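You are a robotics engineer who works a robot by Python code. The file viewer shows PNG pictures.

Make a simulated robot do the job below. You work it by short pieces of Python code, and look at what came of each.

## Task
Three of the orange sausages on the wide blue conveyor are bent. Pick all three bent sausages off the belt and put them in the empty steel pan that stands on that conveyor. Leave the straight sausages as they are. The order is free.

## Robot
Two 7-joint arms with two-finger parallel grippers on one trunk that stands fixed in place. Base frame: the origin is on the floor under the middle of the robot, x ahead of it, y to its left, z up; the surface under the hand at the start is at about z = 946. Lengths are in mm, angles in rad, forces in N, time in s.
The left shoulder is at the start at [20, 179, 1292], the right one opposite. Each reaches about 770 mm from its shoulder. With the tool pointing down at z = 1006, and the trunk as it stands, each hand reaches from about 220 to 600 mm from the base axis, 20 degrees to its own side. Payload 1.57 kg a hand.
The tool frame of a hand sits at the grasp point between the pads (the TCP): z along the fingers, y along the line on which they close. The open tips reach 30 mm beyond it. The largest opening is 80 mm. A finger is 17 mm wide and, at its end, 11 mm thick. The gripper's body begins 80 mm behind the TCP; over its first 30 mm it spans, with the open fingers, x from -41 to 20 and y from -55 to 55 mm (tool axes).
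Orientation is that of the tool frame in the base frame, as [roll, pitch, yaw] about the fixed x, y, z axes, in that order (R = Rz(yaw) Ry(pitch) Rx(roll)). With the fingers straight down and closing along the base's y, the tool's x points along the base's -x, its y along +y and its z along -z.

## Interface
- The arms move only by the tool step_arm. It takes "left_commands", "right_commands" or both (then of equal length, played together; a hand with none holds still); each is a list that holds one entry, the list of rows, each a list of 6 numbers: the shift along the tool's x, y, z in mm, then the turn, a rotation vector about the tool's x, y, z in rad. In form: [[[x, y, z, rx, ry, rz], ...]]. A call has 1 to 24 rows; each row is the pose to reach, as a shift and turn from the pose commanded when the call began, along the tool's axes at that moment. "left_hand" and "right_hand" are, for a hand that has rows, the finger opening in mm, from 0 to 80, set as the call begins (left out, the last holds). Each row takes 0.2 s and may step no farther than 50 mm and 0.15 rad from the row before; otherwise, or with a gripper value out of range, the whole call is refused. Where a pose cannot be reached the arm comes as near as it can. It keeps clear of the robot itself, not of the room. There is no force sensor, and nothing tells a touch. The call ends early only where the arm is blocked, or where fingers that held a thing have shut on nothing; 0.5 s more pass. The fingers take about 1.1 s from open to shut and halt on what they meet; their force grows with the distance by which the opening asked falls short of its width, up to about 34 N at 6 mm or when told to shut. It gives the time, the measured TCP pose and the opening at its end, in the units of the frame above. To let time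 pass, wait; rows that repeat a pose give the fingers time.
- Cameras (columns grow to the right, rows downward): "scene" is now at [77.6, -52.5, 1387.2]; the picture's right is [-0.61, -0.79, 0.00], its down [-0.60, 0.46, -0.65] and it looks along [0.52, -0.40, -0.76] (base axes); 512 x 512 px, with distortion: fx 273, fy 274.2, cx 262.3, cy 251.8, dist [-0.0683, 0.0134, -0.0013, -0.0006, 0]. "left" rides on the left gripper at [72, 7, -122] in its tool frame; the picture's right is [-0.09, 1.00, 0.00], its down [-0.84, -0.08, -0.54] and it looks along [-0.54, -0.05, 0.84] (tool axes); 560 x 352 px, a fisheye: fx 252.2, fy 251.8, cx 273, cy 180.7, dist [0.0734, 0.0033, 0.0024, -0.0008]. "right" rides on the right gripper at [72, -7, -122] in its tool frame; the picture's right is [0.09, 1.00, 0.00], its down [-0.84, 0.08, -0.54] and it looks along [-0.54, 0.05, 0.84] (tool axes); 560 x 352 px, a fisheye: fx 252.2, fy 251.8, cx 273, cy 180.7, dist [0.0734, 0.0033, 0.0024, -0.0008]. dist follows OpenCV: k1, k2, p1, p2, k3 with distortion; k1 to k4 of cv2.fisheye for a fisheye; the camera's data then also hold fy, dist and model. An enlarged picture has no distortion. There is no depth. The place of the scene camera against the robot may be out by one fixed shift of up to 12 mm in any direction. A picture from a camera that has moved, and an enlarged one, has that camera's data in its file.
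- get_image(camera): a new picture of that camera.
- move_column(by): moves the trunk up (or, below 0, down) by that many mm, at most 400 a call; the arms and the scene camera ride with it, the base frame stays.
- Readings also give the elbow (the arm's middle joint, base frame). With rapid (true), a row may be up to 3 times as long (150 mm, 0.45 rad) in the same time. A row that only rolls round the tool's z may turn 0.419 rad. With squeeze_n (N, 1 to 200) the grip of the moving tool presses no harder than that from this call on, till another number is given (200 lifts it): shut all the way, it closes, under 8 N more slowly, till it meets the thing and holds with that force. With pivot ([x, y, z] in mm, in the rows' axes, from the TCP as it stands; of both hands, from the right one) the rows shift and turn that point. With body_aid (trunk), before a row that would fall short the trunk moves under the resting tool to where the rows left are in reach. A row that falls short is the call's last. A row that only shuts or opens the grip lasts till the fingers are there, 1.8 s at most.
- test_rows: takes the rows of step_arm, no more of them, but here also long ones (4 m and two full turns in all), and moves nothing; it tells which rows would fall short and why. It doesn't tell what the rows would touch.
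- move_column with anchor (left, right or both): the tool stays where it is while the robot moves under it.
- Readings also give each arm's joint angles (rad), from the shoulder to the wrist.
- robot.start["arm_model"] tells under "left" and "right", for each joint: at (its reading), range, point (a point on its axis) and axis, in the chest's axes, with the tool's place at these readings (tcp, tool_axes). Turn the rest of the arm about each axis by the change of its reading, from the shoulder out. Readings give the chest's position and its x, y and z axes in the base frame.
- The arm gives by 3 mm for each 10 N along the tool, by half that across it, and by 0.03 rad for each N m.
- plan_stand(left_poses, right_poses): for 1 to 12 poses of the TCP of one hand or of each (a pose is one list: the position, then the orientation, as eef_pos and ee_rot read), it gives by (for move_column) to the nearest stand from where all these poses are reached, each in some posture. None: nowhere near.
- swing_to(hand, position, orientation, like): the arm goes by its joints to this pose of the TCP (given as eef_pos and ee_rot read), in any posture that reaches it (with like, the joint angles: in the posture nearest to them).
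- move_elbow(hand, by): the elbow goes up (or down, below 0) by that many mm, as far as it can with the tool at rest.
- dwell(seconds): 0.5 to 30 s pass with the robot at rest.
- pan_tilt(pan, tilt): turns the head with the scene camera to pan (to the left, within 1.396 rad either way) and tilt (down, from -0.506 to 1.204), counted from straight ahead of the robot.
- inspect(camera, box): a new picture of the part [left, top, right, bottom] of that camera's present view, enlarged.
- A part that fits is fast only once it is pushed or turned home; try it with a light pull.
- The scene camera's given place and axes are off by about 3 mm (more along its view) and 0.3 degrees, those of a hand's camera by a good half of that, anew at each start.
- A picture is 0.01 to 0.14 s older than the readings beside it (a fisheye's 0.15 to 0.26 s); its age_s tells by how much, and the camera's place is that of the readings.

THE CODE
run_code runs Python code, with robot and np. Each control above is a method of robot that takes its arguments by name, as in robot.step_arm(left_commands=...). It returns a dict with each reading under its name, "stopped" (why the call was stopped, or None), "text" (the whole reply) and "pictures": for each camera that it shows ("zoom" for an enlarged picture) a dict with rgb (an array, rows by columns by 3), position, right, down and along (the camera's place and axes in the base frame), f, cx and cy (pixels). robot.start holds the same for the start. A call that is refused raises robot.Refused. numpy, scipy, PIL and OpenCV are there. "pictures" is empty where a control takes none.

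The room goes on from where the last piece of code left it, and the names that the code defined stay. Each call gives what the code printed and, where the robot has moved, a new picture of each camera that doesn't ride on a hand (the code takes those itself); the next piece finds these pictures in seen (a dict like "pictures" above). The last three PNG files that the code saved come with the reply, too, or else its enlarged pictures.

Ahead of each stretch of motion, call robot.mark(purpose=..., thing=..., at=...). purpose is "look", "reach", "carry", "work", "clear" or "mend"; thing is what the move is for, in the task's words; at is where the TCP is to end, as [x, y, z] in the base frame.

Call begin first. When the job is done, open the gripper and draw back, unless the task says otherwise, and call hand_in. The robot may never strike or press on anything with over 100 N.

Request:
begin()

```text
The code runs in /workdir/runs/start0.
t: 0.0
left_eef_pos: [396.0, -59.2, 1314.0]
left_ee_rot: [3.141, 0.0, -3.141]
left_grip_width: 79.5
left_joint angles: [1.939, 0.014, -1.248, 1.129, 1.791, -2.011, 1.227]
left_elbow: [289.2, 154.8, 1404.0]
right_eef_pos: [324.2, -329.7, 1324.3]
right_ee_rot: [-3.14, 0.001, -3.141]
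right_grip_width: 80.1
right_joint angles: [-0.11, 2.265, 0.393, 1.676, 2.29, -1.695, 0.333]
right_elbow: [67.6, -394.0, 1483.4]
trunk travel left (down, up): [-345.0, 225.0]
chest position: [-0.2, -0.4, 1291.8]
chest axes: [[1.0, 0.0, 0.0], [0.0, 1.0, 0.0], [0.0, 0.0, 1.0]]
head pan, tilt: [-0.66, 0.857]
at 0 s; pictures: scene
```

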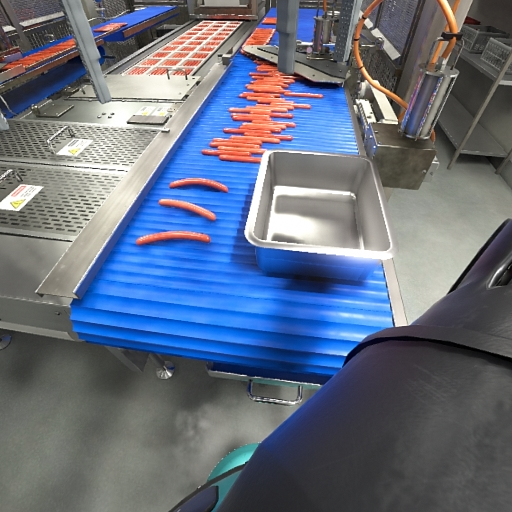

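```python
from PIL import Image
print({k:v for k,v in robot.start.items() if k not in('pictures',)})
p=robot.start['pictures']['scene']
print({k:v for k,v in p.items() if k!='rgb'})
z=robot.inspect(camera='scene',box=[120,150,260,290]); zs=z['pictures']['zoom']
print({k:v for k,v in zs.items() if k!='rgb'}, zs['rgb'].shape)
Image.fromarray(zs['rgb']).save('z1.png')
L=robot.get_image(camera='left')['pictures']['left']; R=robot.get_image(camera='right')['pictures']['right']
print({k:v for k,v in L.items() if k!='rgb'})
Image.fromarray(L['rgb']).resize((1120,704),Image.LANCZOS).save('L.png');Image.fromarray(R['rgb']).resize((1120,704),Image.LANCZOS).save('R.png')
```

```text
{'stopped': None, 'text': 't: 0.0\nleft_eef_pos: [396.0, -59.2, 1314.0]\nleft_ee_rot: [3.141, 0.0, -3.141]\nleft_grip_width: 79.5\nleft_joint angles: [1.939, 0.014, -1.248, 1.129, 1.791, -2.011, 1.227]\nleft_elbow: [289.2, 154.8, 1404.0]\nright_eef_pos: [324.2, -329.7, 1324.3]\nright_ee_rot: [-3.14, 0.001, -3.141]\nright_grip_width: 80.1\nright_joint angles: [-0.11, 2.265, 0.393, 1.676, 2.29, -1.695, 0.333]\nright_elbow: [67.6, -394.0, 1483.4]\ntrunk travel left (down, up): [-345.0, 225.0]\nchest position: [-0.2, -0.4, 1291.8]\nchest axes: [[1.0, 0.0, 0.0], [0.0, 1.0, 0.0], [0.0, 0.0, 1.0]]\nhead pan, tilt: [-0.66, 0.857]', 't': 0.0, 'left_eef_pos': [396.0, -59.2, 1314.0], 'left_ee_rot': [3.141, 0.0, -3.141], 'left_grip_width': 79.5, 'left_joint angles': [1.939, 0.014, -1.248, 1.129, 1.791, -2.011, 1.227], 'left_elbow': [289.2, 154.8, 1404.0], 'right_eef_pos': [324.2, -329.7, 1324.3], 'right_ee_rot': [-3.14, 0.001, -3.141], 'right_grip_width': 80.1, 'right_joint angles': [-0.11, 2.265, 0.393, 1.676, 2.29, -1.695, 0.333], 'right_elbow': [67.6, -394.0, 1483.4], 'trunk travel left (down, up)': [-345.0, 225.0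], 'chest position': [-0.2, -0.4, 1291.8], 'chest axes': [[1.0, 0.0, 0.0], [0.0, 1.0, 0.0], [0.0, 0.0, 1.0]], 'head pan, tilt': [-0.66, 0.857], 'arm_model': {'left': {'at': [1.93836, 0.01484, -1.24843, 1.12993, 1.79018, -2.0101, 1.22644], 'range': [[-1.15192, 2.96706], [-0.40143, 2.56563], [-2.56563, 2.56563], [0.03491, 2.51327], [-2.86234, 2.86234], [-2.00713, 2.00713], [-3.00197, 3.00197]], 'point': [[20.0, 113.2, 0.0], [20.0, 179.2, 0.0], [101.5, 180.5, 31.4], [288.9, 156.7, 113.1], [340.4, 95.3, 155.3], [396.5, -60.4, 233.0], [396.5, -60.4, 178.0]], 'axis': [[0.0, -1.0, 0.0], [-0.3593, 0.0, 0.9332], [-0.9331, -0.0148, -0.3593], [0.3452, -0.3167, -0.8835], [-0.3071, 0.8514, -0.4252], [-0.9408, -0.3391, 0.0004], [0.0004, 0.0, 1.0]], 'slides': [False, False, False, False, False, False, False], 'tcp': [396.4, -60.4, 23.0], 'tool_axes': [[-1.0, -0.0015, 0.0004], [-0.0015, 1.0, 0.0], [-0.0004, 0.0, -1.0]]}, 'right': {'at': [-0.11013, 2.26544, 0.3934, 1.67499, 2.28935, -1.69506, 0.33283], 'range': [[-1.15192, 2.96706], [-0.40143, 2.56563], [-2.56563, 2.56563], [0.03491, 2.51327], [-2.86234, 2.86234], [-2.00713, 2.00713], [-3.00197, 3.00197]], 'point': [[20.0, -113.2, 0.0], [20.0, -179.2, 0.0], [26.1, -246.3, 55.6], [67.4, -396.0, 190.7], [152.9, -389.0, 219.8], [324.3, -329.8, 242.5], [324.3, -329.8, 187.5]], 'axis': [[0.0, -1.0, 0.0], [-0.9939, 0.0, 0.1099], [0.0704, -0.7683, 0.6362], [-0.3031, 0.5912, 0.7474], [0.9379, 0.324, 0.124], [0.3266, -0.9451, -0.0006], [-0.0001, 0.0006, -1.0]], 'slides': [False, False, False, False, False, False, False], 'tcp': [324.2, -329.7, 32.5], 'tool_axes': [[-1.0, 0.0, 0.0001], [0.0, 1.0, 0.0006], [-0.0001, 0.0006, -1.0]]}}}
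{'position': array([  77.6,  -52.5, 1387.2]), 'right': array([-0.6134, -0.7898,  0.    ]), 'down': array([-0.5969,  0.4636, -0.6548]), 'along': array([ 0.5172, -0.4017, -0.7558]), 'f': 273.0, 'cx': 262.3, 'cy': 251.8, 'fy': 274.2, 'dist': array([-0.0683,  0.0134, -0.0013, -0.0006,  0.    ]), 'model': 'radial', 'age_s': 0.041}
{'position': array([  77.6,  -52.5, 1387.2]), 'right': array([-0.6134, -0.7898,  0.    ]), 'down': array([-0.5969,  0.4636, -0.6548]), 'along': array([ 0.5172, -0.4017, -0.7558]), 'f': 973.0, 'cx': 520.0, 'cy': 371.6, 'age_s': 0.041} (512, 512, 3)
{'position': array([ 324.4,  -52.2, 1437.6]), 'right': array([ 9.140e-02,  9.958e-01, -6.000e-04]), 'down': array([ 0.8372, -0.0765,  0.5416]), 'along': array([ 0.5393, -0.0501, -0.8406]), 'f': 252.2, 'cx': 273.0, 'cy': 180.7, 'fy': 251.8, 'dist': array([ 0.0734,  0.0033,  0.0024, -0.0008]), 'model': 'fisheye', 'age_s': 0.24}
at 0 s; pictures: z1.png, L.png, R.png
```

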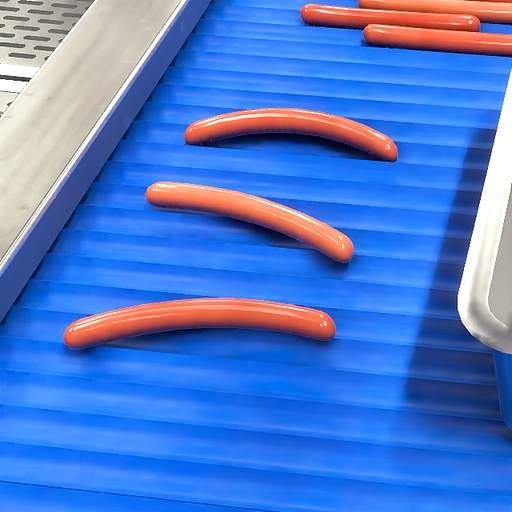

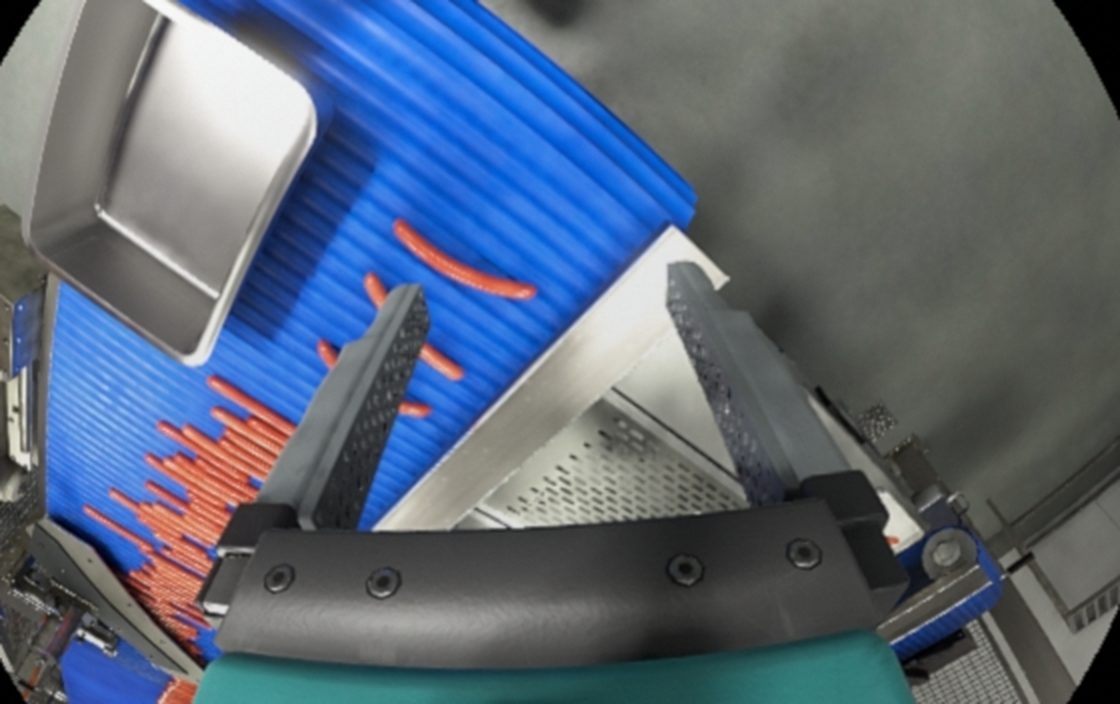

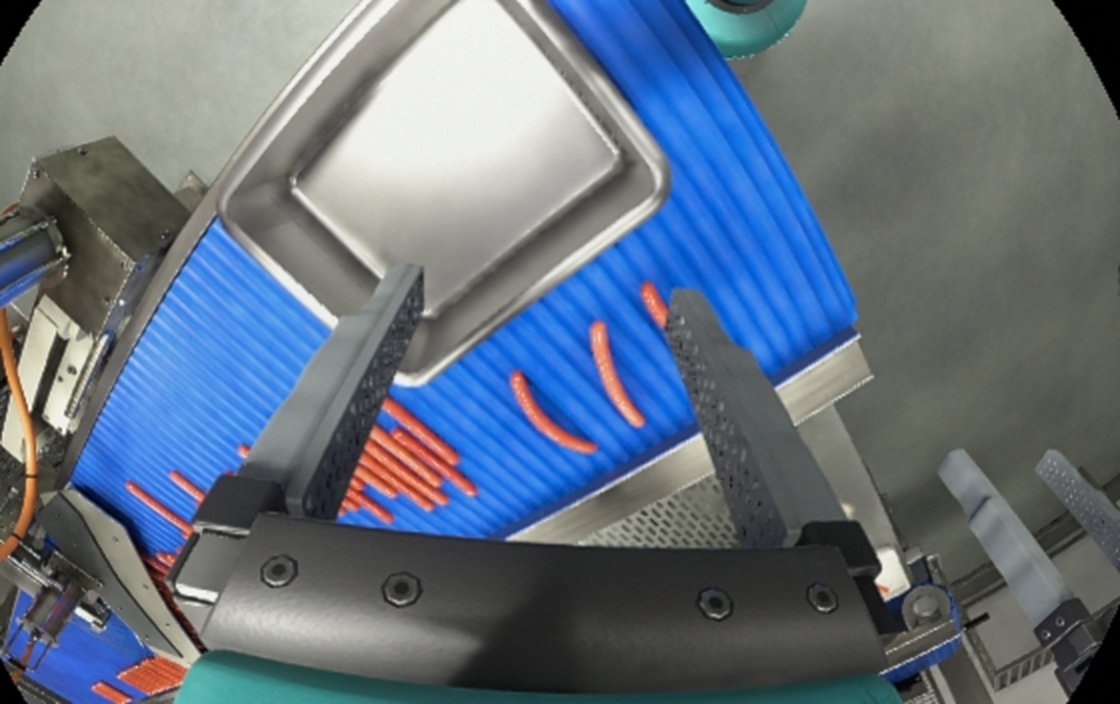

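```python
import cv2
from scipy.spatial.transform import Rotation as Rot
np.set_printoptions(precision=3,suppress=True)
def ray(p,u,v):
    K=np.array([[p['f'],0,p['cx']],[0,p.get('fy',p['f']),p['cy']],[0,0,1.]])
    pt=np.array([[[u,v]]],float)
    if 'dist' in p:
        if p['model']=='fisheye': x,y=cv2.fisheye.undistortPoints(pt,K,np.array(p['dist']))[0,0]
        else: x,y=cv2.undistortPoints(pt,K,np.array(p['dist']))[0,0]
    else: x,y=(u-p['cx'])/p['f'],(v-p['cy'])/p['f']
    d=p['right']*x+p['down']*y+p['along']
    return np.array(p['position'],float),d/np.linalg.norm(d)
def onz(p,u,v,z):
    o,d=ray(p,u,v); return o+d*(z-o[2])/d[2]
def tri(*obs):
    A=np.zeros((3,3));b=np.zeros(3);rs=[ray(*o) for o in obs]
    for o,d in rs:
        M=np.eye(3)-np.outer(d,d);A+=M;b+=M@o
    X=np.linalg.solve(A,b)
    return X,[round(float(np.linalg.norm(np.cross(X-o,d))),1) for o,d in rs]
def proj(p,X):
    X=np.atleast_2d(X)-p['position']
    C=np.stack([X@p['right'],X@p['down'],X@p['along']],1)
    K=np.array([[p['f'],0,p['cx']],[0,p.get('fy',p['f']),p['cy']],[0,0,1.]])
    if 'dist' in p:
        if p['model']=='fisheye': return cv2.fisheye.projectPoints(C[:,None],np.zeros(3),np.zeros(3),K,np.array(p['dist']))[0][:,0]
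        return cv2.projectPoints(C,np.zeros(3),np.zeros(3),K,np.array(p['dist']))[0][:,0]
    return C[:,:2]/C[:,2:]*p['f']+[p['cx'],p['cy']]
def zoom(cam,box,name=None,s=2):
    q=robot.inspect(camera=cam,box=box)['pictures']['zoom']
    if name:
        im=Image.fromarray(q['rgb']); im.resize((int(im.width*s),int(im.height*s)),Image.LANCZOS).save(name)
    return q
S=p
zl=zoom('left',[140,95,300,225],'zl.png',1.5)
zr=zoom('right',[230,120,390,250],'zr.png',1.5)
zp=zoom('scene',[180,40,330,190],'zp.png',1.5)
print(zl['rgb'].shape,zr['rgb'].shape)
```

```text
(560, 560, 3) (560, 560, 3)
at 0 s; pictures: zl.png, zr.png, zp.png
```

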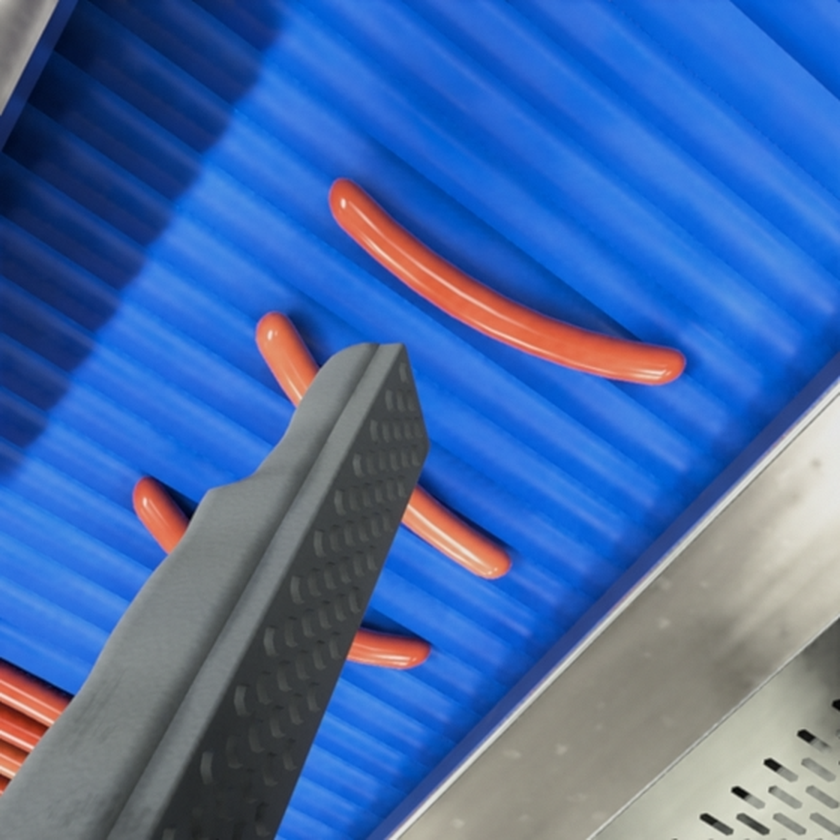

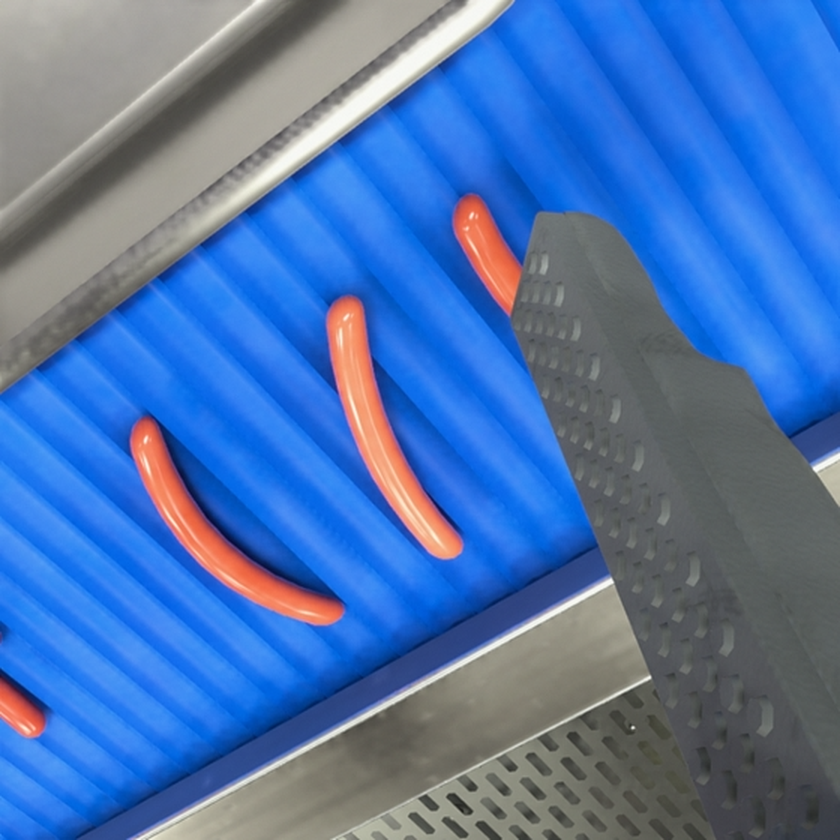

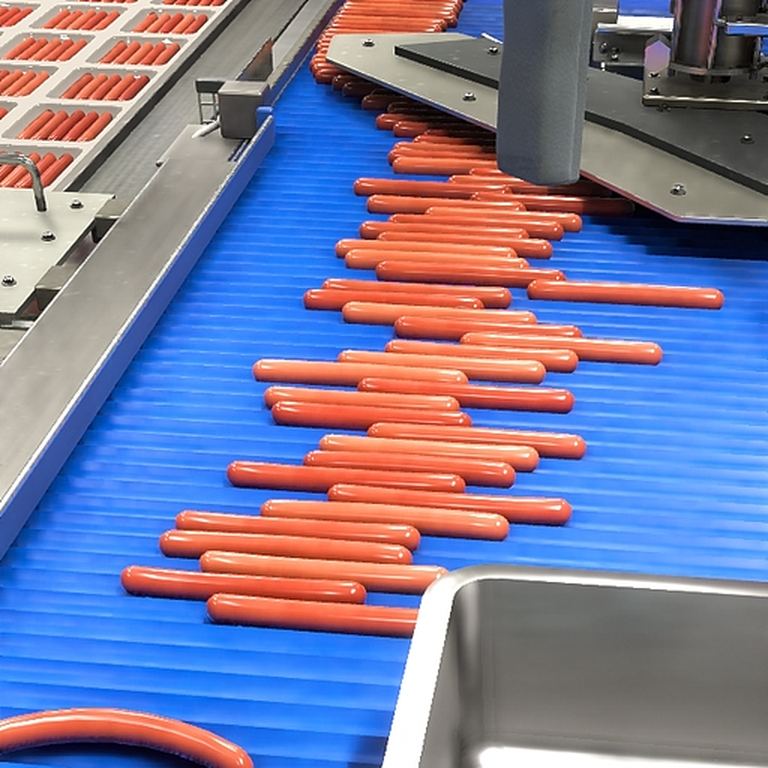

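```python
def k(u,v,s=1.5): return ((u+.5)/s-.5,(v+.5)/s-.5)
E={'Ar':[(zs,321,327),(zl,*k(346,197)),(zr,*k(470,213))],
'Al':[(zs,77,337),(zl,*k(668,365))],
'Br':[(zs,341,251),(zl,*k(274,330)),(zr,*k(346,314))],
'Bl':[(zs,159,194),(zl,*k(493,562)),(zr,*k(445,541))],
'Cr':[(zs,387,151),(zl,*k(149,494)),(zr,*k(146,434))],
'Cl':[(zs,196,135),(zl,*k(414,652)),(zr,*k(328,609))]}
for n,o in E.items():
    print(n,tri(*o), tri(*o[1:]) if len(o)>2 else '')
zpan=zoom('scene',[230,130,410,310],'zpan.png',2)
zpl=zoom('left',[0,0,200,200],'zpl.png',1.5)
zpr=zoom('right',[100,0,350,210],'zpr.png',1.5)
```

```text
Ar (array([ 459.933, -207.61 ,  966.646]), [6.3, 3.5, 4.2]) (array([ 459.515, -210.189,  961.016]), [1.6, 1.6])
Al (array([534.72 , -86.721, 977.811]), [1.5, 1.5]) 
Br (array([ 513.103, -252.56 ,  964.779]), [5.8, 3.4, 3.6]) (array([ 512.753, -255.31 ,  960.771]), [1.6, 1.6])
Bl (array([ 638.949, -183.812,  963.243]), [5.7, 2.7, 3.9]) (array([ 640.932, -185.651,  956.656]), [0.8, 0.8])
Cr (array([ 589.796, -336.488,  959.409]), [6.3, 3.3, 4.1]) (array([ 590.461, -340.112,  954.016]), [1.2, 1.2])
Cl (array([ 692.864, -235.277,  958.71 ]), [5.4, 2.8, 3.4]) (array([ 694.795, -237.475,  953.117]), [1.0, 1.0])
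at 0 s; pictures: zpan.png, zpl.png, zpr.png
```

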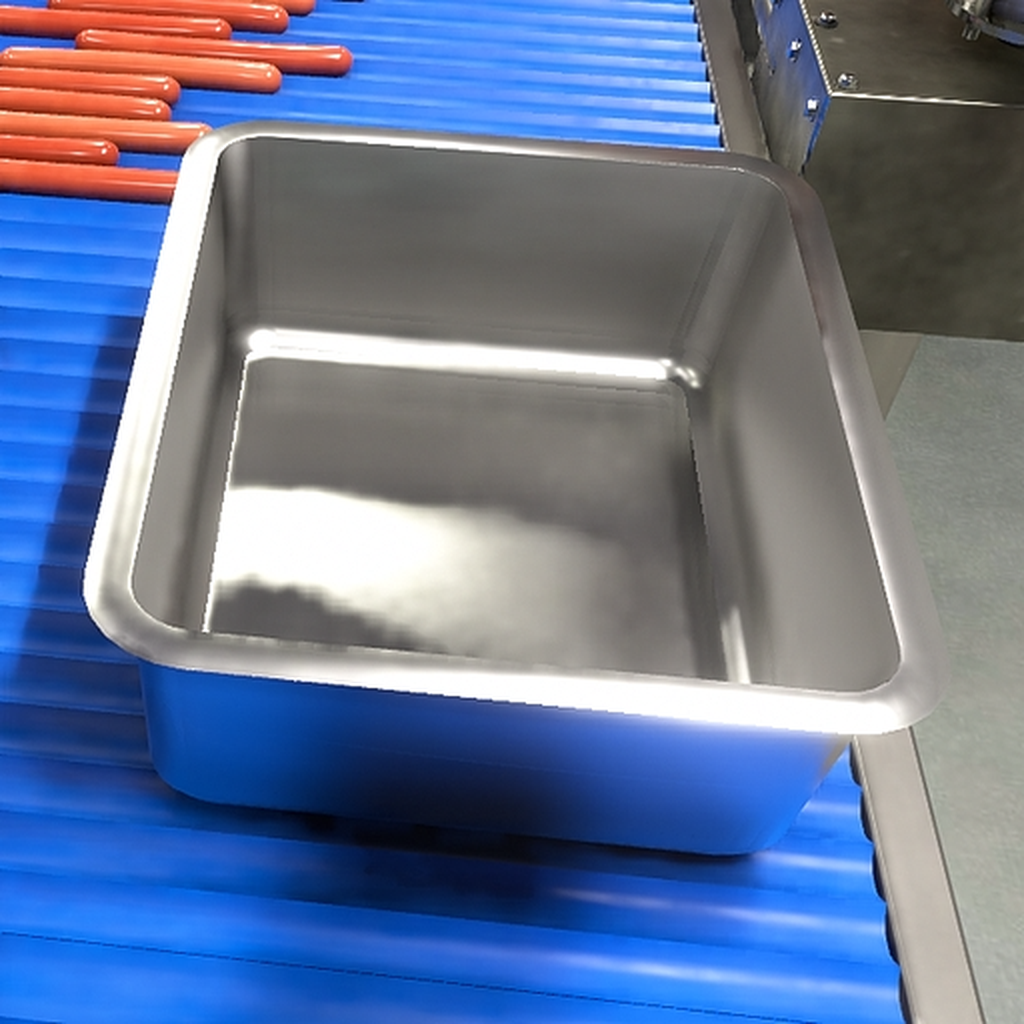

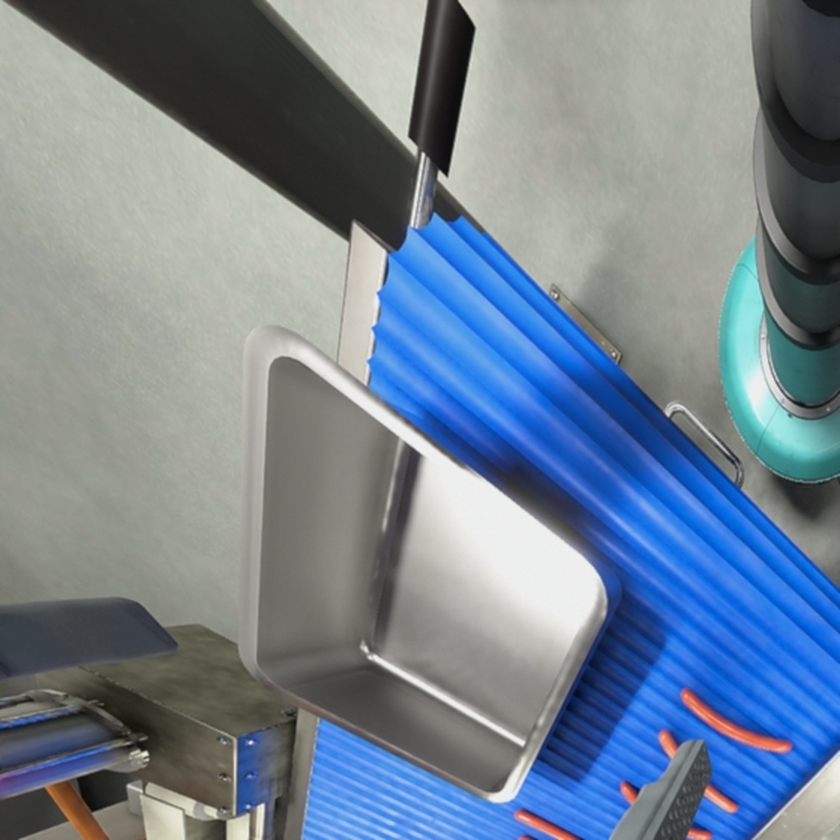

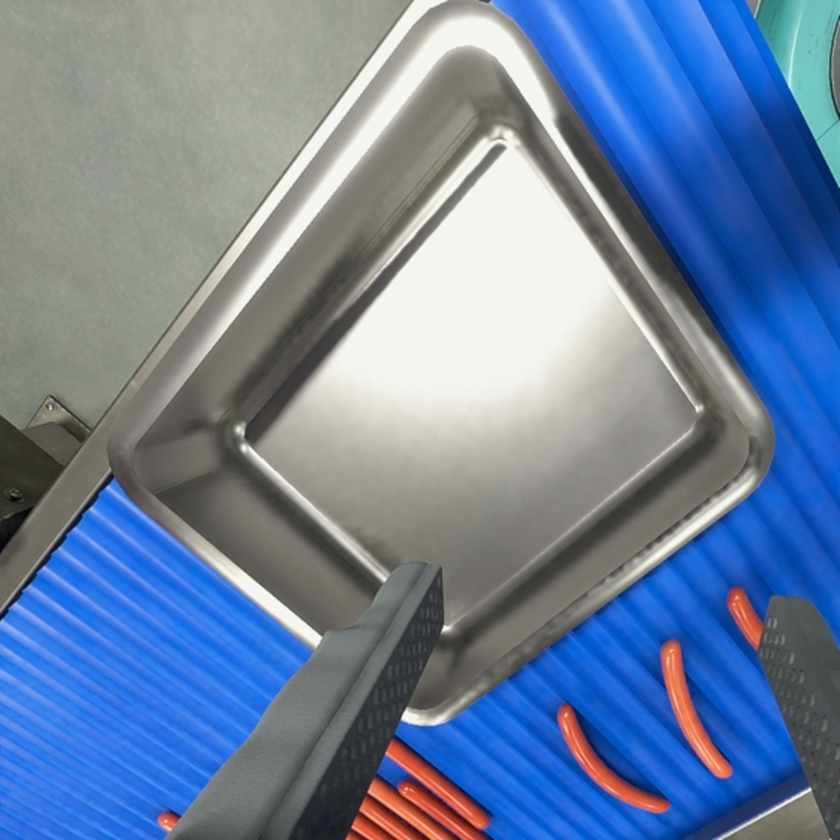

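```python
from scipy.optimize import least_squares
def adj(p,dx,dr):
    q=dict(p); Rm=Rot.from_rotvec(dr).as_matrix()
    q['position']=p['position']+dx
    for a in('right','down','along'): q[a]=Rm@p[a]
    return q
names=list(E)
def camid(p): return 0 if p is zs else (1 if p is zl else 2)
def res(x):
    c=x[:18].reshape(3,6); P=x[18:].reshape(-1,3); r=[]
    for n,X in zip(names,P):
        for (p_,u,v) in E[n]:
            i=camid(p_); r+=list((proj(adj(p_,c[i,:3],c[i,3:]),X)[0]-[u,v])/1.0)
    r+=list(c[0,:3]/7)+list(c[0,3:]/0.004)+list(c[1,:3]/1.5)+list(c[1,3:]/0.003)+list(c[2,:3]/1.5)+list(c[2,3:]/0.003)
    return np.array(r)
x0=np.r_[np.zeros(18),np.concatenate([tri(*E[n])[0] for n in names])]
sol=least_squares(res,x0,x_scale=np.r_[[1,1,1,.001,.001,.001]*3,np.ones(18)])
cc=sol.x[:18].reshape(3,6); print(cc); P=dict(zip(names,sol.x[18:].reshape(-1,3)));print(P, sol.cost)
aS=lambda p:adj(p,cc[0,:3],cc[0,3:]); aL=lambda p:adj(p,cc[1,:3],cc[1,3:]); aR=lambda p:adj(p,cc[2,:3],cc[2,3:])
# pan rim corners (outer, mid of the round)
pc={'nl':[(aS(zpan),*k(103,637,2)),(aL(zpl),*k(606,592)),(aR(zpr),*k(773,450))],
'fl':[(aS(zpan),*k(213,130,2)),(aL(zpl),*k(505,801)),(aR(zpr),*k(425,724))],
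'fr':[(aS(zpan),*k(795,170,2)),(aL(zpl),*k(246,672)),(aR(zpr),*k(108,462))],
'nr':[(aS(zpan),*k(930,715,2)),(aL(zpl),*k(258,327)),(aR(zpr),*k(468,-3))]}
PC={n:tri(*o)[0] for n,o in pc.items()}
for n,o in pc.items(): print(n,tri(*o))
print('floor fr',tri((aS(zpan),*k(682,385,2)),(aL(zpl),*k(372,652)),(aR(zpr),*k(246,440))))
print('floor fl',tri((aS(zpan),*k(247,358,2)),(aL(zpl),*k(525,738)),(aR(zpr),*k(446,628))))
print('centre',np.mean(list(PC.values()),0))
print('Amid',onz(aS(zs),205,313,965),onz(aL(zl),*k(492,315),965))
print('Bmid',onz(aS(zs),254,209,965),onz(aR(zr),*k(374,437),965))
print('Cmid',onz(aS(zs),290,121,965),onz(aR(zr),*k(212,548),965))
```

```text
[[-8.324 -4.503  0.624 -0.001  0.003  0.002]
 [ 1.21  -0.363 -0.464 -0.001 -0.002 -0.001]
 [-0.828  0.569  0.435  0.002 -0.     0.001]]
{'Ar': array([ 459.249, -209.338,  963.569]), 'Al': array([545.018, -90.478, 959.543]), 'Br': array([ 512.511, -254.45 ,  962.093]), 'Bl': array([ 638.574, -185.154,  961.273]), 'Cr': array([ 589.424, -338.607,  957.004]), 'Cl': array([ 692.351, -236.732,  957.009])} 4.49067574672197
nl (array([ 332.285, -230.159, 1049.996]), [1.0, 3.3, 3.2])
fl (array([ 544.991, -441.941, 1051.032]), [2.1, 2.0, 0.3])
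fr (array([ 370.285, -615.354, 1053.456]), [0.7, 0.6, 0.7])
nr (array([ 159.71 , -403.363, 1052.339]), [1.2, 2.4, 1.4])
floor fr (array([ 373.665, -582.512,  955.984]), [2.3, 0.9, 2.2])
floor fl (array([ 502.781, -439.506,  964.938]), [7.6, 7.2, 5.7])
centre [ 351.818 -422.704 1051.706]
Amid [ 511.044 -158.911  965.   ] [ 513.058 -160.807  965.   ]
Bmid [ 580.441 -228.109  965.   ] [ 575.827 -231.81   965.   ]
Cmid [ 654.499 -296.315  965.   ] [ 649.851 -301.726  965.   ]
at 0 s; pictures: none, as the robot has not moved
```

```python
from scipy import ndimage as ndi
def omask(p):
    a=p['rgb'].astype(int); return (a[...,0]-a[...,2]>10)&(a[...,0]-a[...,1]>22)
def outline(p,seed_pts):
    a=p['rgb'].astype(int)
    m=ndi.binary_fill_holes(ndi.binary_closing(omask(p),iterations=2))
    lab,n=ndi.label(m); ids=set()
    for u,v in seed_pts:
        if 0<=v<m.shape[0]-1 and 0<=u<m.shape[1]-1 and lab[int(round(v)),int(round(u))]: ids.add(lab[int(round(v)),int(round(u))])
    m=np.isin(lab,list(ids))
    blue=ndi.binary_dilation((a[...,2]-a[...,0]>45),iterations=2)
    cs,_=cv2.findContours(m.astype(np.uint8),cv2.RETR_EXTERNAL,cv2.CHAIN_APPROX_NONE)
    if not cs: return np.zeros((0,2))
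    c=np.concatenate(cs)[:,0]
    return c[blue[c[:,1],c[:,0]]].astype(float)
tt=np.linspace(-1,1,201)[:,None]
def curve(x):
    a,b=x[:3],x[3:6]; ax=(b-a)/np.linalg.norm(b-a); n=np.cross(ax,[0,0,1]); n/=np.linalg.norm(n); w=np.cross(n,ax)
    s=n*x[6]+w*x[7]; h=np.linalg.norm(s); c=np.linalg.norm(b-a)/2; Rr=(c*c+h*h)/(2*h); th=np.arcsin(c/Rr)
    return (a+b)/2+ax*Rr*np.sin(tt*th)+s/h*(Rr*np.cos(tt*th)-Rr+h)
def fit(x0,views):
    ol=[outline(v,proj(v,curve(x0)[10:-10])) for v in views]
    def rs(x):
        C=curve(x);r=[]
        for v,o in zip(views,ol):
            if len(o)==0: continue
            D=((o[:,:1]-v['cx'])/v['f'])*v['right']+((o[:,1:]-v['cy'])/v['f'])*v['down']+v['along']; D/=np.linalg.norm(D,axis=1)[:,None]
            Q=C-v['position']; d=np.sqrt(np.maximum((Q**2).sum(1)[None]-(D@Q.T)**2,0)).min(1)
            r.append(d-x[8])
        return np.concatenate(r)
    s=least_squares(rs,x0,loss='soft_l1',f_scale=.5)
    return s.x,np.std(s.fun),[len(o) for o in ol]
V=[aS(zs),aL(zl),aR(zr)]
F={}
for n in 'ABC':
    x,sd,ns=fit(np.r_[P[n+'r'],P[n+'l'],15,3,8.5],V); F[n]=x
    d=x[3:6]-x[:3]
    print(n,x,sd,ns,'mid',curve(x)[100],'axis deg',np.degrees(np.arctan2(d[1],d[0])))
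ze=zoom('scene',[365,255,425,335],'ze.png',1.5)
ze2=zoom('scene',[30,260,120,350],'ze2.png',1.5)
ze3=zoom('scene',[130,195,220,285],'ze3.png',1.5)
```

```text
A [ 460.895 -209.217  963.932  544.151  -92.063  961.809   15.045    0.158
    7.881] 0.434571579621689 [324, 415, 134] mid [ 514.788 -159.353  963.028] axis deg 54.60022480175094
B [ 513.857 -254.406  963.378  638.454 -185.817  961.103   10.53     1.247
    8.172] 0.34702378675952483 [240, 154, 351] mid [ 581.251 -229.326  963.487] axis deg 28.832284555322556
C [ 590.21  -338.931  957.75   691.543 -237.177  958.518   17.998    7.015
    7.36 ] 0.4596165738683272 [244, 121, 240] mid [ 653.603 -300.78   965.149] axis deg 45.1186576644267
at 0 s; pictures: ze.png, ze2.png, ze3.png
```

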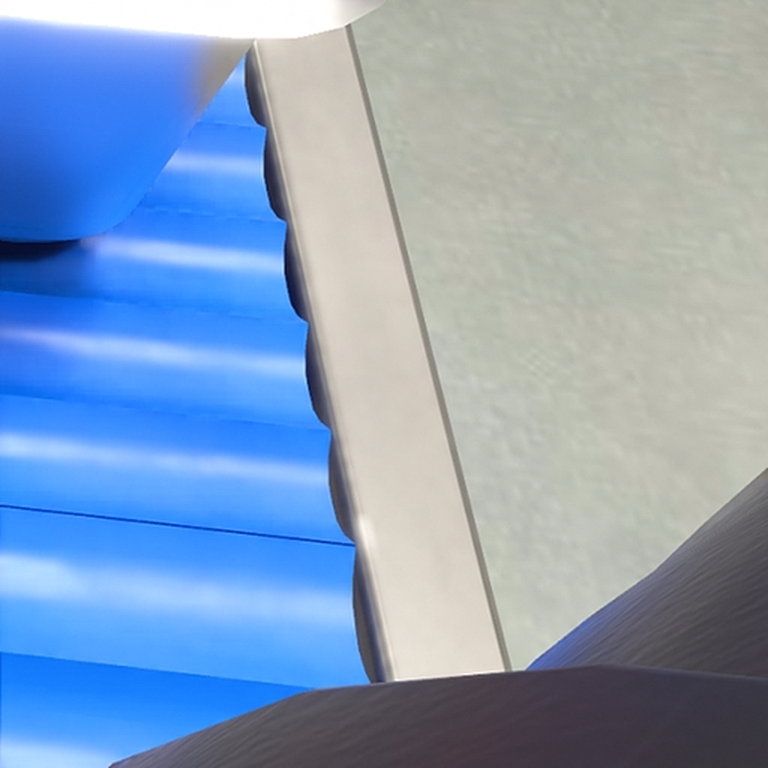

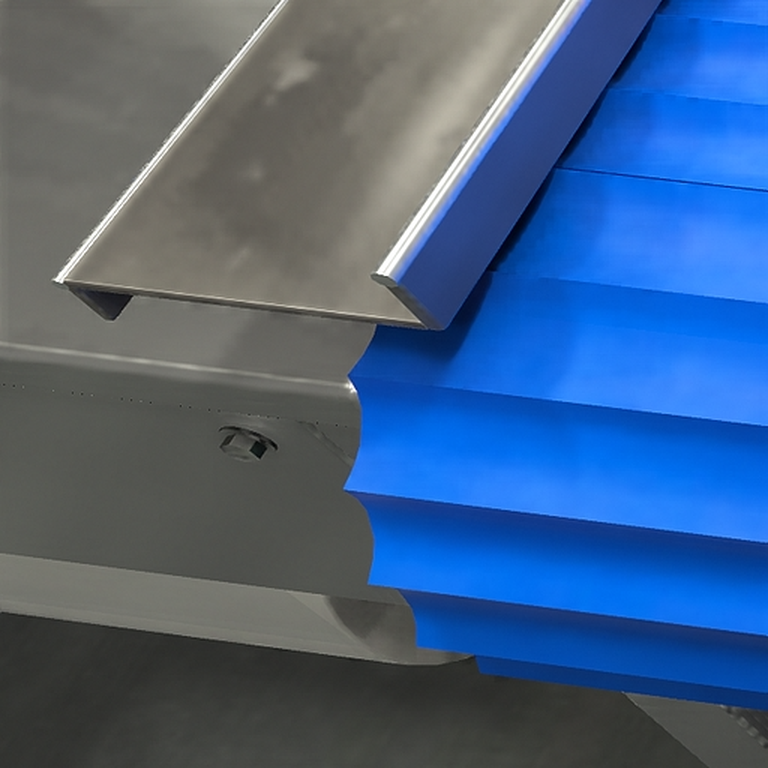

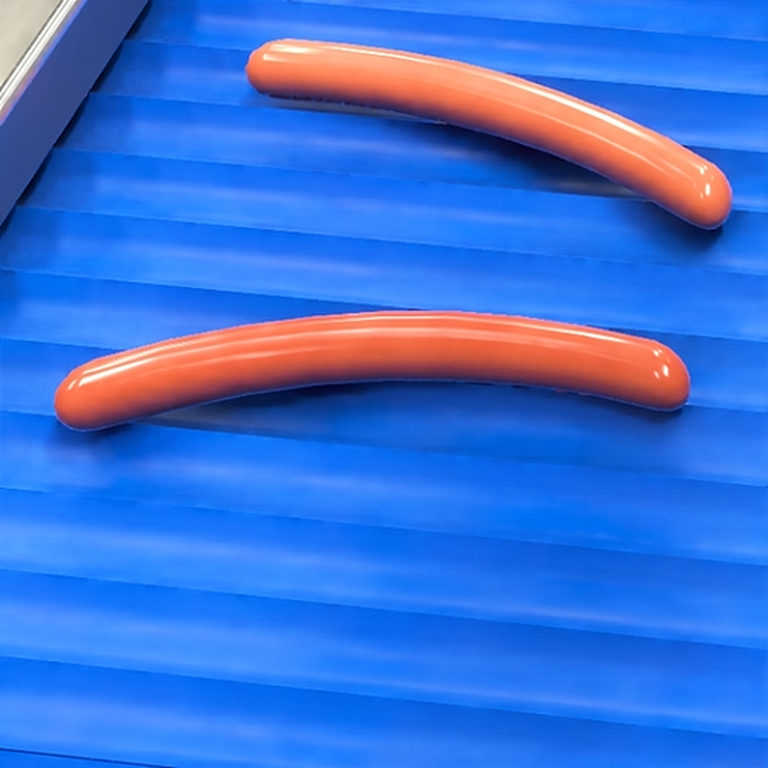

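```python
def ori(phi,al=0,be=0,flip=True):
    phi,al,be=np.radians([phi,al,be])
    t=np.array([np.cos(phi),np.sin(phi),0]); n=np.array([np.sin(phi),-np.cos(phi),0]); dn=np.array([0,0,-1.])
    z0=dn*np.cos(be)+n*np.sin(be); z=z0*np.cos(al)+t*np.sin(al); x=t*np.cos(al)-z0*np.sin(al)
    if not flip: x=-x
    return np.stack([x,np.cross(z,x),z],1)
cur=[np.array(robot.start['right_eef_pos']),Rot.from_euler('xyz',robot.start['right_ee_rot']).as_matrix()]
def rows_of(poses,base=None):
    p0,R0=base or cur
    return [[float(a) for a in np.r_[R0.T@(np.array(p)-p0),Rot.from_matrix(R0.T@Rm).as_rotvec()]] for p,Rm in poses]
am=robot.start['arm_model']['right']; q0=np.array(am['at']); rng=np.array(am['range'])
def fk(q,chest=np.array([0,0,1291.8])):
    Rm=np.eye(3);t=np.zeros(3);pts=[]
    for i in range(7):
        a=np.array(am['axis'][i]);pt=np.array(am['point'][i]);pts.append(Rm@pt+t+chest)
        Ri=Rot.from_rotvec(a/np.linalg.norm(a)*(q[i]-q0[i])).as_matrix()
        t=Rm@(pt-Ri@pt)+t;Rm=Rm@Ri
    return Rm@np.array(am['tcp'])+t+chest,Rm@np.array(am['tool_axes']).T,pts
def at_s(x,s):
    C=curve(x);L_=np.r_[0,np.cumsum(np.linalg.norm(np.diff(C,axis=0),axis=1))];L_-=L_[100]
    i=np.argmin(abs(L_-s));d=C[i+1]-C[i-1]
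    return C[i],np.degrees(np.arctan2(d[1],d[0]))
for n,s,al,be,fl in [('A',0,0,0,True),('A',0,0,0,False),('B',0,12,0,True),('B',0,10,0,False),('C',-15,30,9,True),('C',-15,26,8,True),('C',-10,18,17,False)]:
    c,phi=at_s(F[n],s);Rm=ori(phi,al,be,fl);tcp=c-Rm[:,2]*24
    w=tcp-210*Rm[:,2]
    r=robot.test_rows(right_commands=[rows_of([(tcp+[0,0,90],Rm),(tcp,Rm)])])
    print(n,s,al,be,fl,tcp,round(phi,1),np.linalg.norm(w-[20,-179.2,1291.8]).round(1),r['text'])
print([onz(aR(zpr),*k(*uv),956) for uv in [(246,440),(446,628),(698,425),(507,145)]])
print([onz(aS(ze3),*k(*uv),955)@np.array([.7071,-.7071,0]) for uv in [(10,750),(10,657),(10,571),(10,489),(10,412),(10,340),(10,271),(25,208),(60,148),(95,93)]])
print(onz(aS(ze3),*k(10,571),955),onz(aS(ze3),*k(760,649),955))
```

```text
A 0 0 0 True [ 514.788 -159.353  987.028] 54.6 504.2 right hand would fall short: row 1, 2 (row 1: joint 1, 2 at its end (1 is at the shoulder); short by 47.0 mm and 0.279 rad; another posture of the arm reaches the last pose; with body_aid the robot looks for a place from which the rows are in reach)
A 0 0 0 False [ 514.788 -159.353  987.028] 54.6 504.2 right hand would fall short: row 1, 2 (row 1: joint 1, 2 at its end (1 is at the shoulder); short by 52.0 mm and 0.14 rad; another posture of the arm reaches the last pose; with body_aid the robot looks for a place from which the rows are in reach)
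B 0 12 0 True [ 576.88  -231.733  986.962] 28.8 533.2 right hand would fall short: row 1, 2 (row 1: joint 1, 2 at its end (1 is at the shoulder); short by 35.0 mm and 0.244 rad; another posture of the arm reaches the last pose; with body_aid the robot looks for a place from which the rows are in reach)
B 0 10 0 False [ 577.6   -231.336  987.122] 28.8 539.2 right hand would fall short: row 1, 2 (row 1: joint 1, 2 at its end (1 is at the shoulder); short by 45.0 mm and 0.07 rad; another posture of the arm reaches the last pose; with body_aid the robot looks for a place from which the rows are in reach)
C -15 30 9 True [ 631.159 -316.024  985.31 ] 39.5 557.9 right hand would fall short: row 1, 2 (row 1: joint 1, 2, 5 at its end (1 is at the shoulder); short by 39.0 mm and 0.227 rad; another posture of the arm reaches the last pose; with body_aid the robot looks for a place from which the rows are in reach)
C -15 26 8 True [ 632.459 -315.276  986.142] 39.5 565.5 right hand would fall short: row 1, 2 (row 1: joint 1, 2 at its end (1 is at the shoulder); short by 47.0 mm and 0.279 rad; the last pose is in reach with the trunk moved by -50.0 mm; with body_aid the robot looks for a place from which the rows are in reach)
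C -10 18 17 False [ 636.512 -307.395  986.803] 41.5 556.1 right hand would fall short: row 1, 2 (row 1: joint 1, 2 at its end (1 is at the shoulder); short by 48.0 mm and 0.105 rad; another posture of the arm reaches the last pose; with body_aid the robot looks for a place from which the rows are in reach)
[array([ 375.177, -580.856,  956.   ]), array([ 513.552, -444.28 ,  956.   ]), array([ 335.616, -260.688,  956.   ]), array([ 194.736, -397.074,  956.   ])]
[np.float64(347.80606713870594), np.float64(372.82163528168593), np.float64(397.47531017545253), np.float64(422.4779823478304), np.float64(447.41238547405266), np.float64(472.12206610933464), np.float64(497.1805256587892), np.float64(521.8824703422782), np.float64(547.4370951061929), np.float64(572.1760637228238)]
[506.894 -55.226 955.   ] [ 375.425 -187.141  955.   ]
at 0 s; pictures: scene
```

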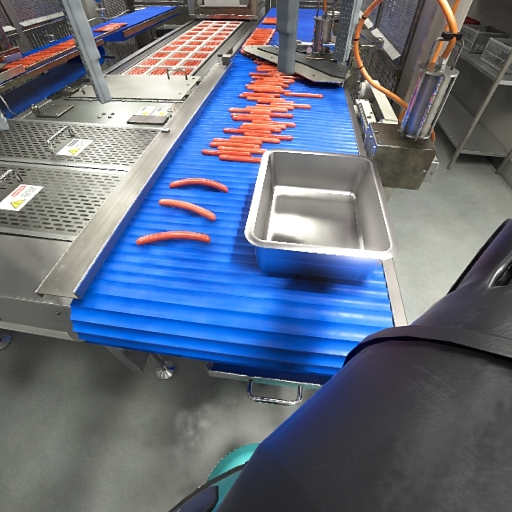

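```python
def ik(p,Rm,qs,w=0.02,chest=np.array([0,0,1291.8])):
    def r(q):
        a,b,_=fk(q,chest); return np.r_[(a-p)/100,Rot.from_matrix(b@Rm.T).as_rotvec(),w*(q-qs)]
    s=least_squares(r,np.clip(qs,rng[:,0]+.011,rng[:,1]-.011),bounds=(rng[:,0]+.01,rng[:,1]-.01))
    return s.x,np.linalg.norm(s.fun[:6])
rs=np.random.RandomState(0)
def sols(p,Rm,n=40):
    out=[]
    for i in range(n):
        q,e=ik(p,Rm,rs.uniform(rng[:,0],rng[:,1]),0.003)
        if e<2e-3: out.append(q)
    return out
for n,s,al,be,fl in [('A',0,0,0,True),('A',0,0,0,False),('B',0,12,0,True),('C',-20,30,9,True)]:
    c,phi=at_s(F[n],s);Rm=ori(phi,al,be,fl);tcp=c-Rm[:,2]*24
    print(n,fl)
    for q in sorted(sols(tcp,Rm,30),key=lambda q:q[2]): print('  ',q.round(2),fk(q)[2][3].round(0),np.min(np.minimum(q-rng[:,0],rng[:,1]-q)).round(2))
```

```text
A True
   [ 1.82  0.28 -2.56  1.12 -0.82  0.94 -0.49] [ 301. -243. 1340.] 0.01
   [ 1.63  0.44 -2.08  1.12 -1.29  1.17 -0.34] [ 294. -281. 1295.] 0.49
   [ 1.6   0.46 -2.    1.12 -1.36  1.21 -0.33] [ 293. -285. 1287.] 0.56
   [ 1.57  0.47 -1.94  1.12 -1.41  1.24 -0.32] [ 292. -287. 1280.] 0.63
   [ 1.28  0.49 -1.38  1.12 -1.82  1.51 -0.34] [ 280. -292. 1221.] 0.5
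   [ 1.23  0.48 -1.27  1.12  1.24 -1.56  2.79] [ 278. -289. 1209.] 0.21
   [ 1.08  0.41 -0.95  1.12 -2.16  1.71 -0.43] [ 271. -274. 1175.] 0.3
   [ 0.86  0.11 -0.26  1.12 -2.85  1.95 -0.75] [ 258. -204. 1124.] 0.01
   [ 0.86  0.11 -0.26  1.12 -2.85  1.95 -0.75] [ 258. -204. 1124.] 0.01
   [ 0.86 -0.17  0.21  1.12  2.85  1.95 -1.07] [ 256. -136. 1124.] 0.01
   [ 0.86 -0.17  0.21  1.12  2.85  1.95 -1.07] [ 256. -136. 1124.] 0.01
   [ 0.96 -0.39  0.65  1.12  2.38  1.81 -1.31] [ 259.  -84. 1152.] 0.01
   [ 0.96 -0.39  0.65  1.12  2.38  1.81 -1.31] [ 259.  -84. 1152.] 0.01
   [ 0.96 -0.39  0.65  1.12  2.38  1.81 -1.31] [ 259.  -84. 1152.] 0.01
   [ 0.96 -0.39  0.65  1.12 -0.76 -1.81  1.83] [ 259.  -84. 1152.] 0.01
   [ 0.96 -0.39  0.65  1.12 -0.76 -1.81  1.83] [ 259.  -84. 1152.] 0.01
   [ 1.8  -0.39  2.49  1.12 -2.22 -0.98  1.76] [ 294.  -84. 1333.] 0.01
   [ 1.82 -0.36  2.56  1.12  0.85  0.95 -1.35] [ 295.  -91. 1338.] 0.01
A False
   [ 1.82  0.28 -2.56  1.12 -0.82  0.94  2.65] [ 301. -243. 1340.] 0.01
   [ 1.82  0.28 -2.56  1.12  2.32 -0.94 -0.49] [ 301. -243. 1340.] 0.01
   [ 1.82  0.28 -2.56  1.12 -0.82  0.94  2.65] [ 301. -243. 1340.] 0.01
   [ 1.24  0.48 -1.29  1.12  1.25 -1.55 -0.35] [ 278. -290. 1211.] 0.45
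   [ 1.21  0.47 -1.22  1.12  1.2  -1.58 -0.36] [ 277. -288. 1204.] 0.42
   [ 1.18  0.46 -1.17  1.12  1.16 -1.61 -0.37] [ 276. -286. 1198.] 0.4
   [ 1.01  0.36 -0.8   1.12  0.85 -1.77 -0.48] [ 268. -263. 1161.] 0.23
   [ 0.95  0.29 -0.61  1.12 -2.47  1.85  2.59] [ 264. -246. 1145.] 0.16
   [ 0.87  0.14 -0.31  1.12  0.35 -1.94 -0.72] [ 259. -210. 1126.] 0.07
   [ 0.86  0.11 -0.26  1.12 -2.85  1.95  2.39] [ 258. -203. 1124.] 0.01
   [ 0.85 -0.12  0.13  1.12 -0.19 -1.96 -1.02] [ 256. -148. 1121.] 0.05
   [ 0.86 -0.17  0.21  1.12  2.85  1.95  2.07] [ 256. -136. 1124.] 0.01
   [ 0.86 -0.18  0.22  1.12 -0.31 -1.94 -1.08] [ 256. -134. 1124.] 0.06
   [ 0.96 -0.39  0.65  1.12  2.38  1.81  1.83] [ 259.  -84. 1153.] 0.01
   [ 0.96 -0.39  0.65  1.12  2.38  1.81  1.83] [ 259.  -84. 1153.] 0.01
   [ 1.8  -0.39  2.49  1.12  0.92  0.98  1.76] [ 294.  -84. 1333.] 0.01
   [ 1.8  -0.39  2.49  1.12  0.92  0.98  1.76] [ 294.  -84. 1333.] 0.01
   [ 1.8  -0.39  2.49  1.12 -2.22 -0.98 -1.38] [ 294.  -84. 1333.] 0.01
   [ 1.82 -0.36  2.56  1.12  0.85  0.95  1.79] [ 295.  -91. 1338.] 0.01
B True
   [ 1.72  0.38 -2.56  0.86  2.47 -0.85  2.75] [ 296. -274. 1311.] 0.01
   [ 1.72  0.38 -2.56  0.86 -0.67  0.85 -0.39] [ 296. -274. 1310.] 0.01
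   [ 1.68  0.43 -2.39  0.86 -0.86  0.89 -0.32] [ 293. -284. 1301.] 0.18
   [ 1.51  0.53 -1.9   0.86 -1.32  1.06 -0.22] [ 284. -303. 1267.] 0.66
   [ 1.4   0.55 -1.62  0.86  1.6  -1.17  2.94] [ 279. -307. 1246.] 0.06
   [ 1.32  0.54 -1.41  0.86 -1.71  1.24 -0.21] [ 276. -306. 1230.] 0.76
   [ 1.27  0.54 -1.29  0.86 -1.8   1.29 -0.22] [ 275. -304. 1221.] 0.72
   [ 1.27  0.54 -1.29  0.86  1.34 -1.29  2.92] [ 275. -304. 1220.] 0.08
   [ 1.05  0.4  -0.65  0.86  0.83 -1.51  2.81] [ 270. -278. 1176.] 0.2
   [ 1.02  0.35 -0.5   0.86  0.7  -1.55  2.76] [ 270. -268. 1168.] 0.24
   [ 0.97  0.19 -0.08  0.86 -2.85  1.64 -0.55] [ 272. -231. 1153.] 0.01
   [ 0.98  0.04  0.25  0.86 -0.05 -1.66  2.44] [ 277. -199. 1153.] 0.34
   [ 1.02 -0.05  0.49  0.86  2.85  1.64 -0.81] [ 281. -177. 1160.] 0.02
   [ 1.06 -0.11  0.65  0.86 -0.46 -1.62  2.26] [ 285. -164. 1168.] 0.29
   [ 1.2  -0.23  1.11  0.86 -0.88 -1.49  2.1 ] [ 294. -137. 1199.] 0.17
   [ 1.29 -0.26  1.34  0.86 -1.08 -1.41  2.04] [ 299. -130. 1218.] 0.14
   [ 1.51 -0.25  1.9   0.86  1.59  1.18 -1.16] [ 308. -133. 1266.] 0.15
   [ 1.72 -0.09  2.56  0.86  0.92  0.91 -1.05] [ 312. -169. 1313.] 0.01
C True
   [ 1.56  0.51 -2.51  0.59  2.85 -0.67  2.02] [ 282. -308. 1267.] 0.01
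   [ 1.5   0.57 -2.22  0.59  2.51 -0.7   2.13] [ 276. -316. 1257.] 0.34
   [ 1.48  0.58 -2.12  0.59 -0.74  0.72 -0.97] [ 274. -319. 1253.] 0.45
   [ 1.34  0.62 -1.62  0.59  1.91 -0.83  2.27] [ 267. -324. 1232.] 0.55
   [ 1.33  0.62 -1.59  0.59 -1.25  0.83 -0.87] [ 267. -324. 1231.] 0.55
   [ 1.21  0.6  -1.18  0.59  1.53 -0.94  2.29] [ 263. -321. 1212.] 0.55
   [ 1.12  0.55 -0.82  0.59  1.23 -1.04  2.27] [ 262. -314. 1197.] 0.55
   [ 1.1   0.53 -0.73  0.59 -1.98  1.06 -0.88] [ 262. -311. 1193.] 0.55
   [ 1.1   0.53 -0.71  0.59 -1.99  1.06 -0.88] [ 262. -310. 1193.] 0.55
   [ 1.1   0.53 -0.7   0.59  1.13 -1.07  2.26] [ 262. -310. 1192.] 0.55
   [ 1.07  0.5  -0.55  0.59  1.01 -1.1   2.23] [ 263. -305. 1187.] 0.55
   [ 1.06  0.48 -0.5   0.59 -2.18  1.12 -0.92] [ 263. -302. 1185.] 0.55
   [ 1.04  0.44 -0.31  0.59  0.81 -1.16  2.18] [ 265. -294. 1180.] 0.55
   [ 1.04  0.43 -0.31  0.59 -2.34  1.16 -0.96] [ 265. -294. 1180.] 0.52
   [ 1.03  0.3   0.16  0.59  0.39 -1.24  2.06] [ 272. -270. 1173.] 0.55
   [ 1.04  0.28  0.25  0.59  0.31 -1.25  2.03] [ 273. -265. 1173.] 0.55
   [ 1.05  0.22  0.43  0.59  0.14 -1.26  1.97] [ 277. -256. 1175.] 0.55
   [ 1.17  0.09  1.04  0.59 -0.42 -1.24  1.77] [ 291. -231. 1194.] 0.49
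   [ 1.2   0.08  1.12  0.59 -0.49 -1.23  1.74] [ 293. -228. 1198.] 0.48
   [ 1.5   0.11  2.2   0.59  1.64  0.95 -1.6 ] [ 305. -233. 1254.] 0.37
at 0 s; pictures: none, as the robot has not moved
```

```python
cA,phiA=at_s(F['A'],0);RA=ori(phiA);preA=np.r_[cA[:2],1065]
qA,e=ik(preA,RA,np.array([1.5,.5,-1.5,1.15,1.4,-1.5,2.8]),0.003);print(qA,e)
for t in np.linspace(0,1,11):
    a,b,pts=fk(q0+(qA-q0)*t); print(round(t,1),a.round(0),b[:,2].round(2),'wrist',pts[5].round(0),'elbow',pts[3].round(0),'cam',(a+b@[72,-7,-122]).round(0))
print(Rot.from_matrix(RA).as_euler('xyz'))
# things right of the belt
print(tri((aS(zpan),*k(833,95,2)),(aL(zpl),*k(237,738))))
```

```text
[ 1.49   0.529 -1.484  1.192  1.489 -1.588  2.848] 7.737069718773038e-07
0.0 [ 324. -330. 1324.] [-0.  0. -1.] wrist [ 324. -330. 1534.] elbow [  67. -396. 1482.] cam [ 252. -337. 1446.]
0.1 [ 316. -391. 1302.] [ 0.07  0.1  -0.99] wrist [ 301. -413. 1510.] elbow [  40. -429. 1443.] cam [ 239. -381. 1421.]
0.2 [ 311. -432. 1260.] [ 0.11  0.21 -0.97] wrist [ 287. -476. 1464.] elbow [  27. -453. 1395.] cam [ 241. -412. 1382.]
0.3 [ 316. -449. 1206.] [ 0.13  0.31 -0.94] wrist [ 289. -513. 1405.] elbow [  30. -467. 1344.] cam [ 261. -427. 1335.]
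0.4 [ 333. -440. 1150.] [ 0.11  0.39 -0.91] wrist [ 309. -522. 1342.] elbow [  48. -470. 1297.] cam [ 297. -424. 1287.]
0.5 [ 359. -409. 1101.] [ 0.07  0.45 -0.89] wrist [ 345. -504. 1288.] elbow [  80. -464. 1257.] cam [ 344. -400. 1242.]
0.6 [ 392. -362. 1065.] [ 0.    0.47 -0.88] wrist [ 391. -460. 1250.] elbow [ 122. -447. 1230.] cam [ 397. -355. 1206.]
0.7 [ 425. -306. 1043.] [-0.06  0.44 -0.9 ] wrist [ 437. -397. 1232.] elbow [ 168. -421. 1219.] cam [ 448. -295. 1183.]
0.8 [ 456. -250. 1037.] [-0.1   0.34 -0.93] wrist [ 477. -322. 1233.] elbow [ 214. -387. 1223.] cam [ 492. -227. 1172.]
0.9 [ 486. -200. 1044.] [-0.08  0.19 -0.98] wrist [ 503. -240. 1249.] elbow [ 255. -347. 1242.] cam [ 525. -158. 1174.]
1.0 [ 515. -159. 1065.] [-0. -0. -1.] wrist [ 515. -159. 1275.] elbow [ 285. -302. 1273.] cam [ 551.  -97. 1187.]
[3.142 0.    0.953]
(array([ 451.123, -779.493, 1000.231]), [0.3, 0.3])
at 0 s; pictures: none, as the robot has not moved
```

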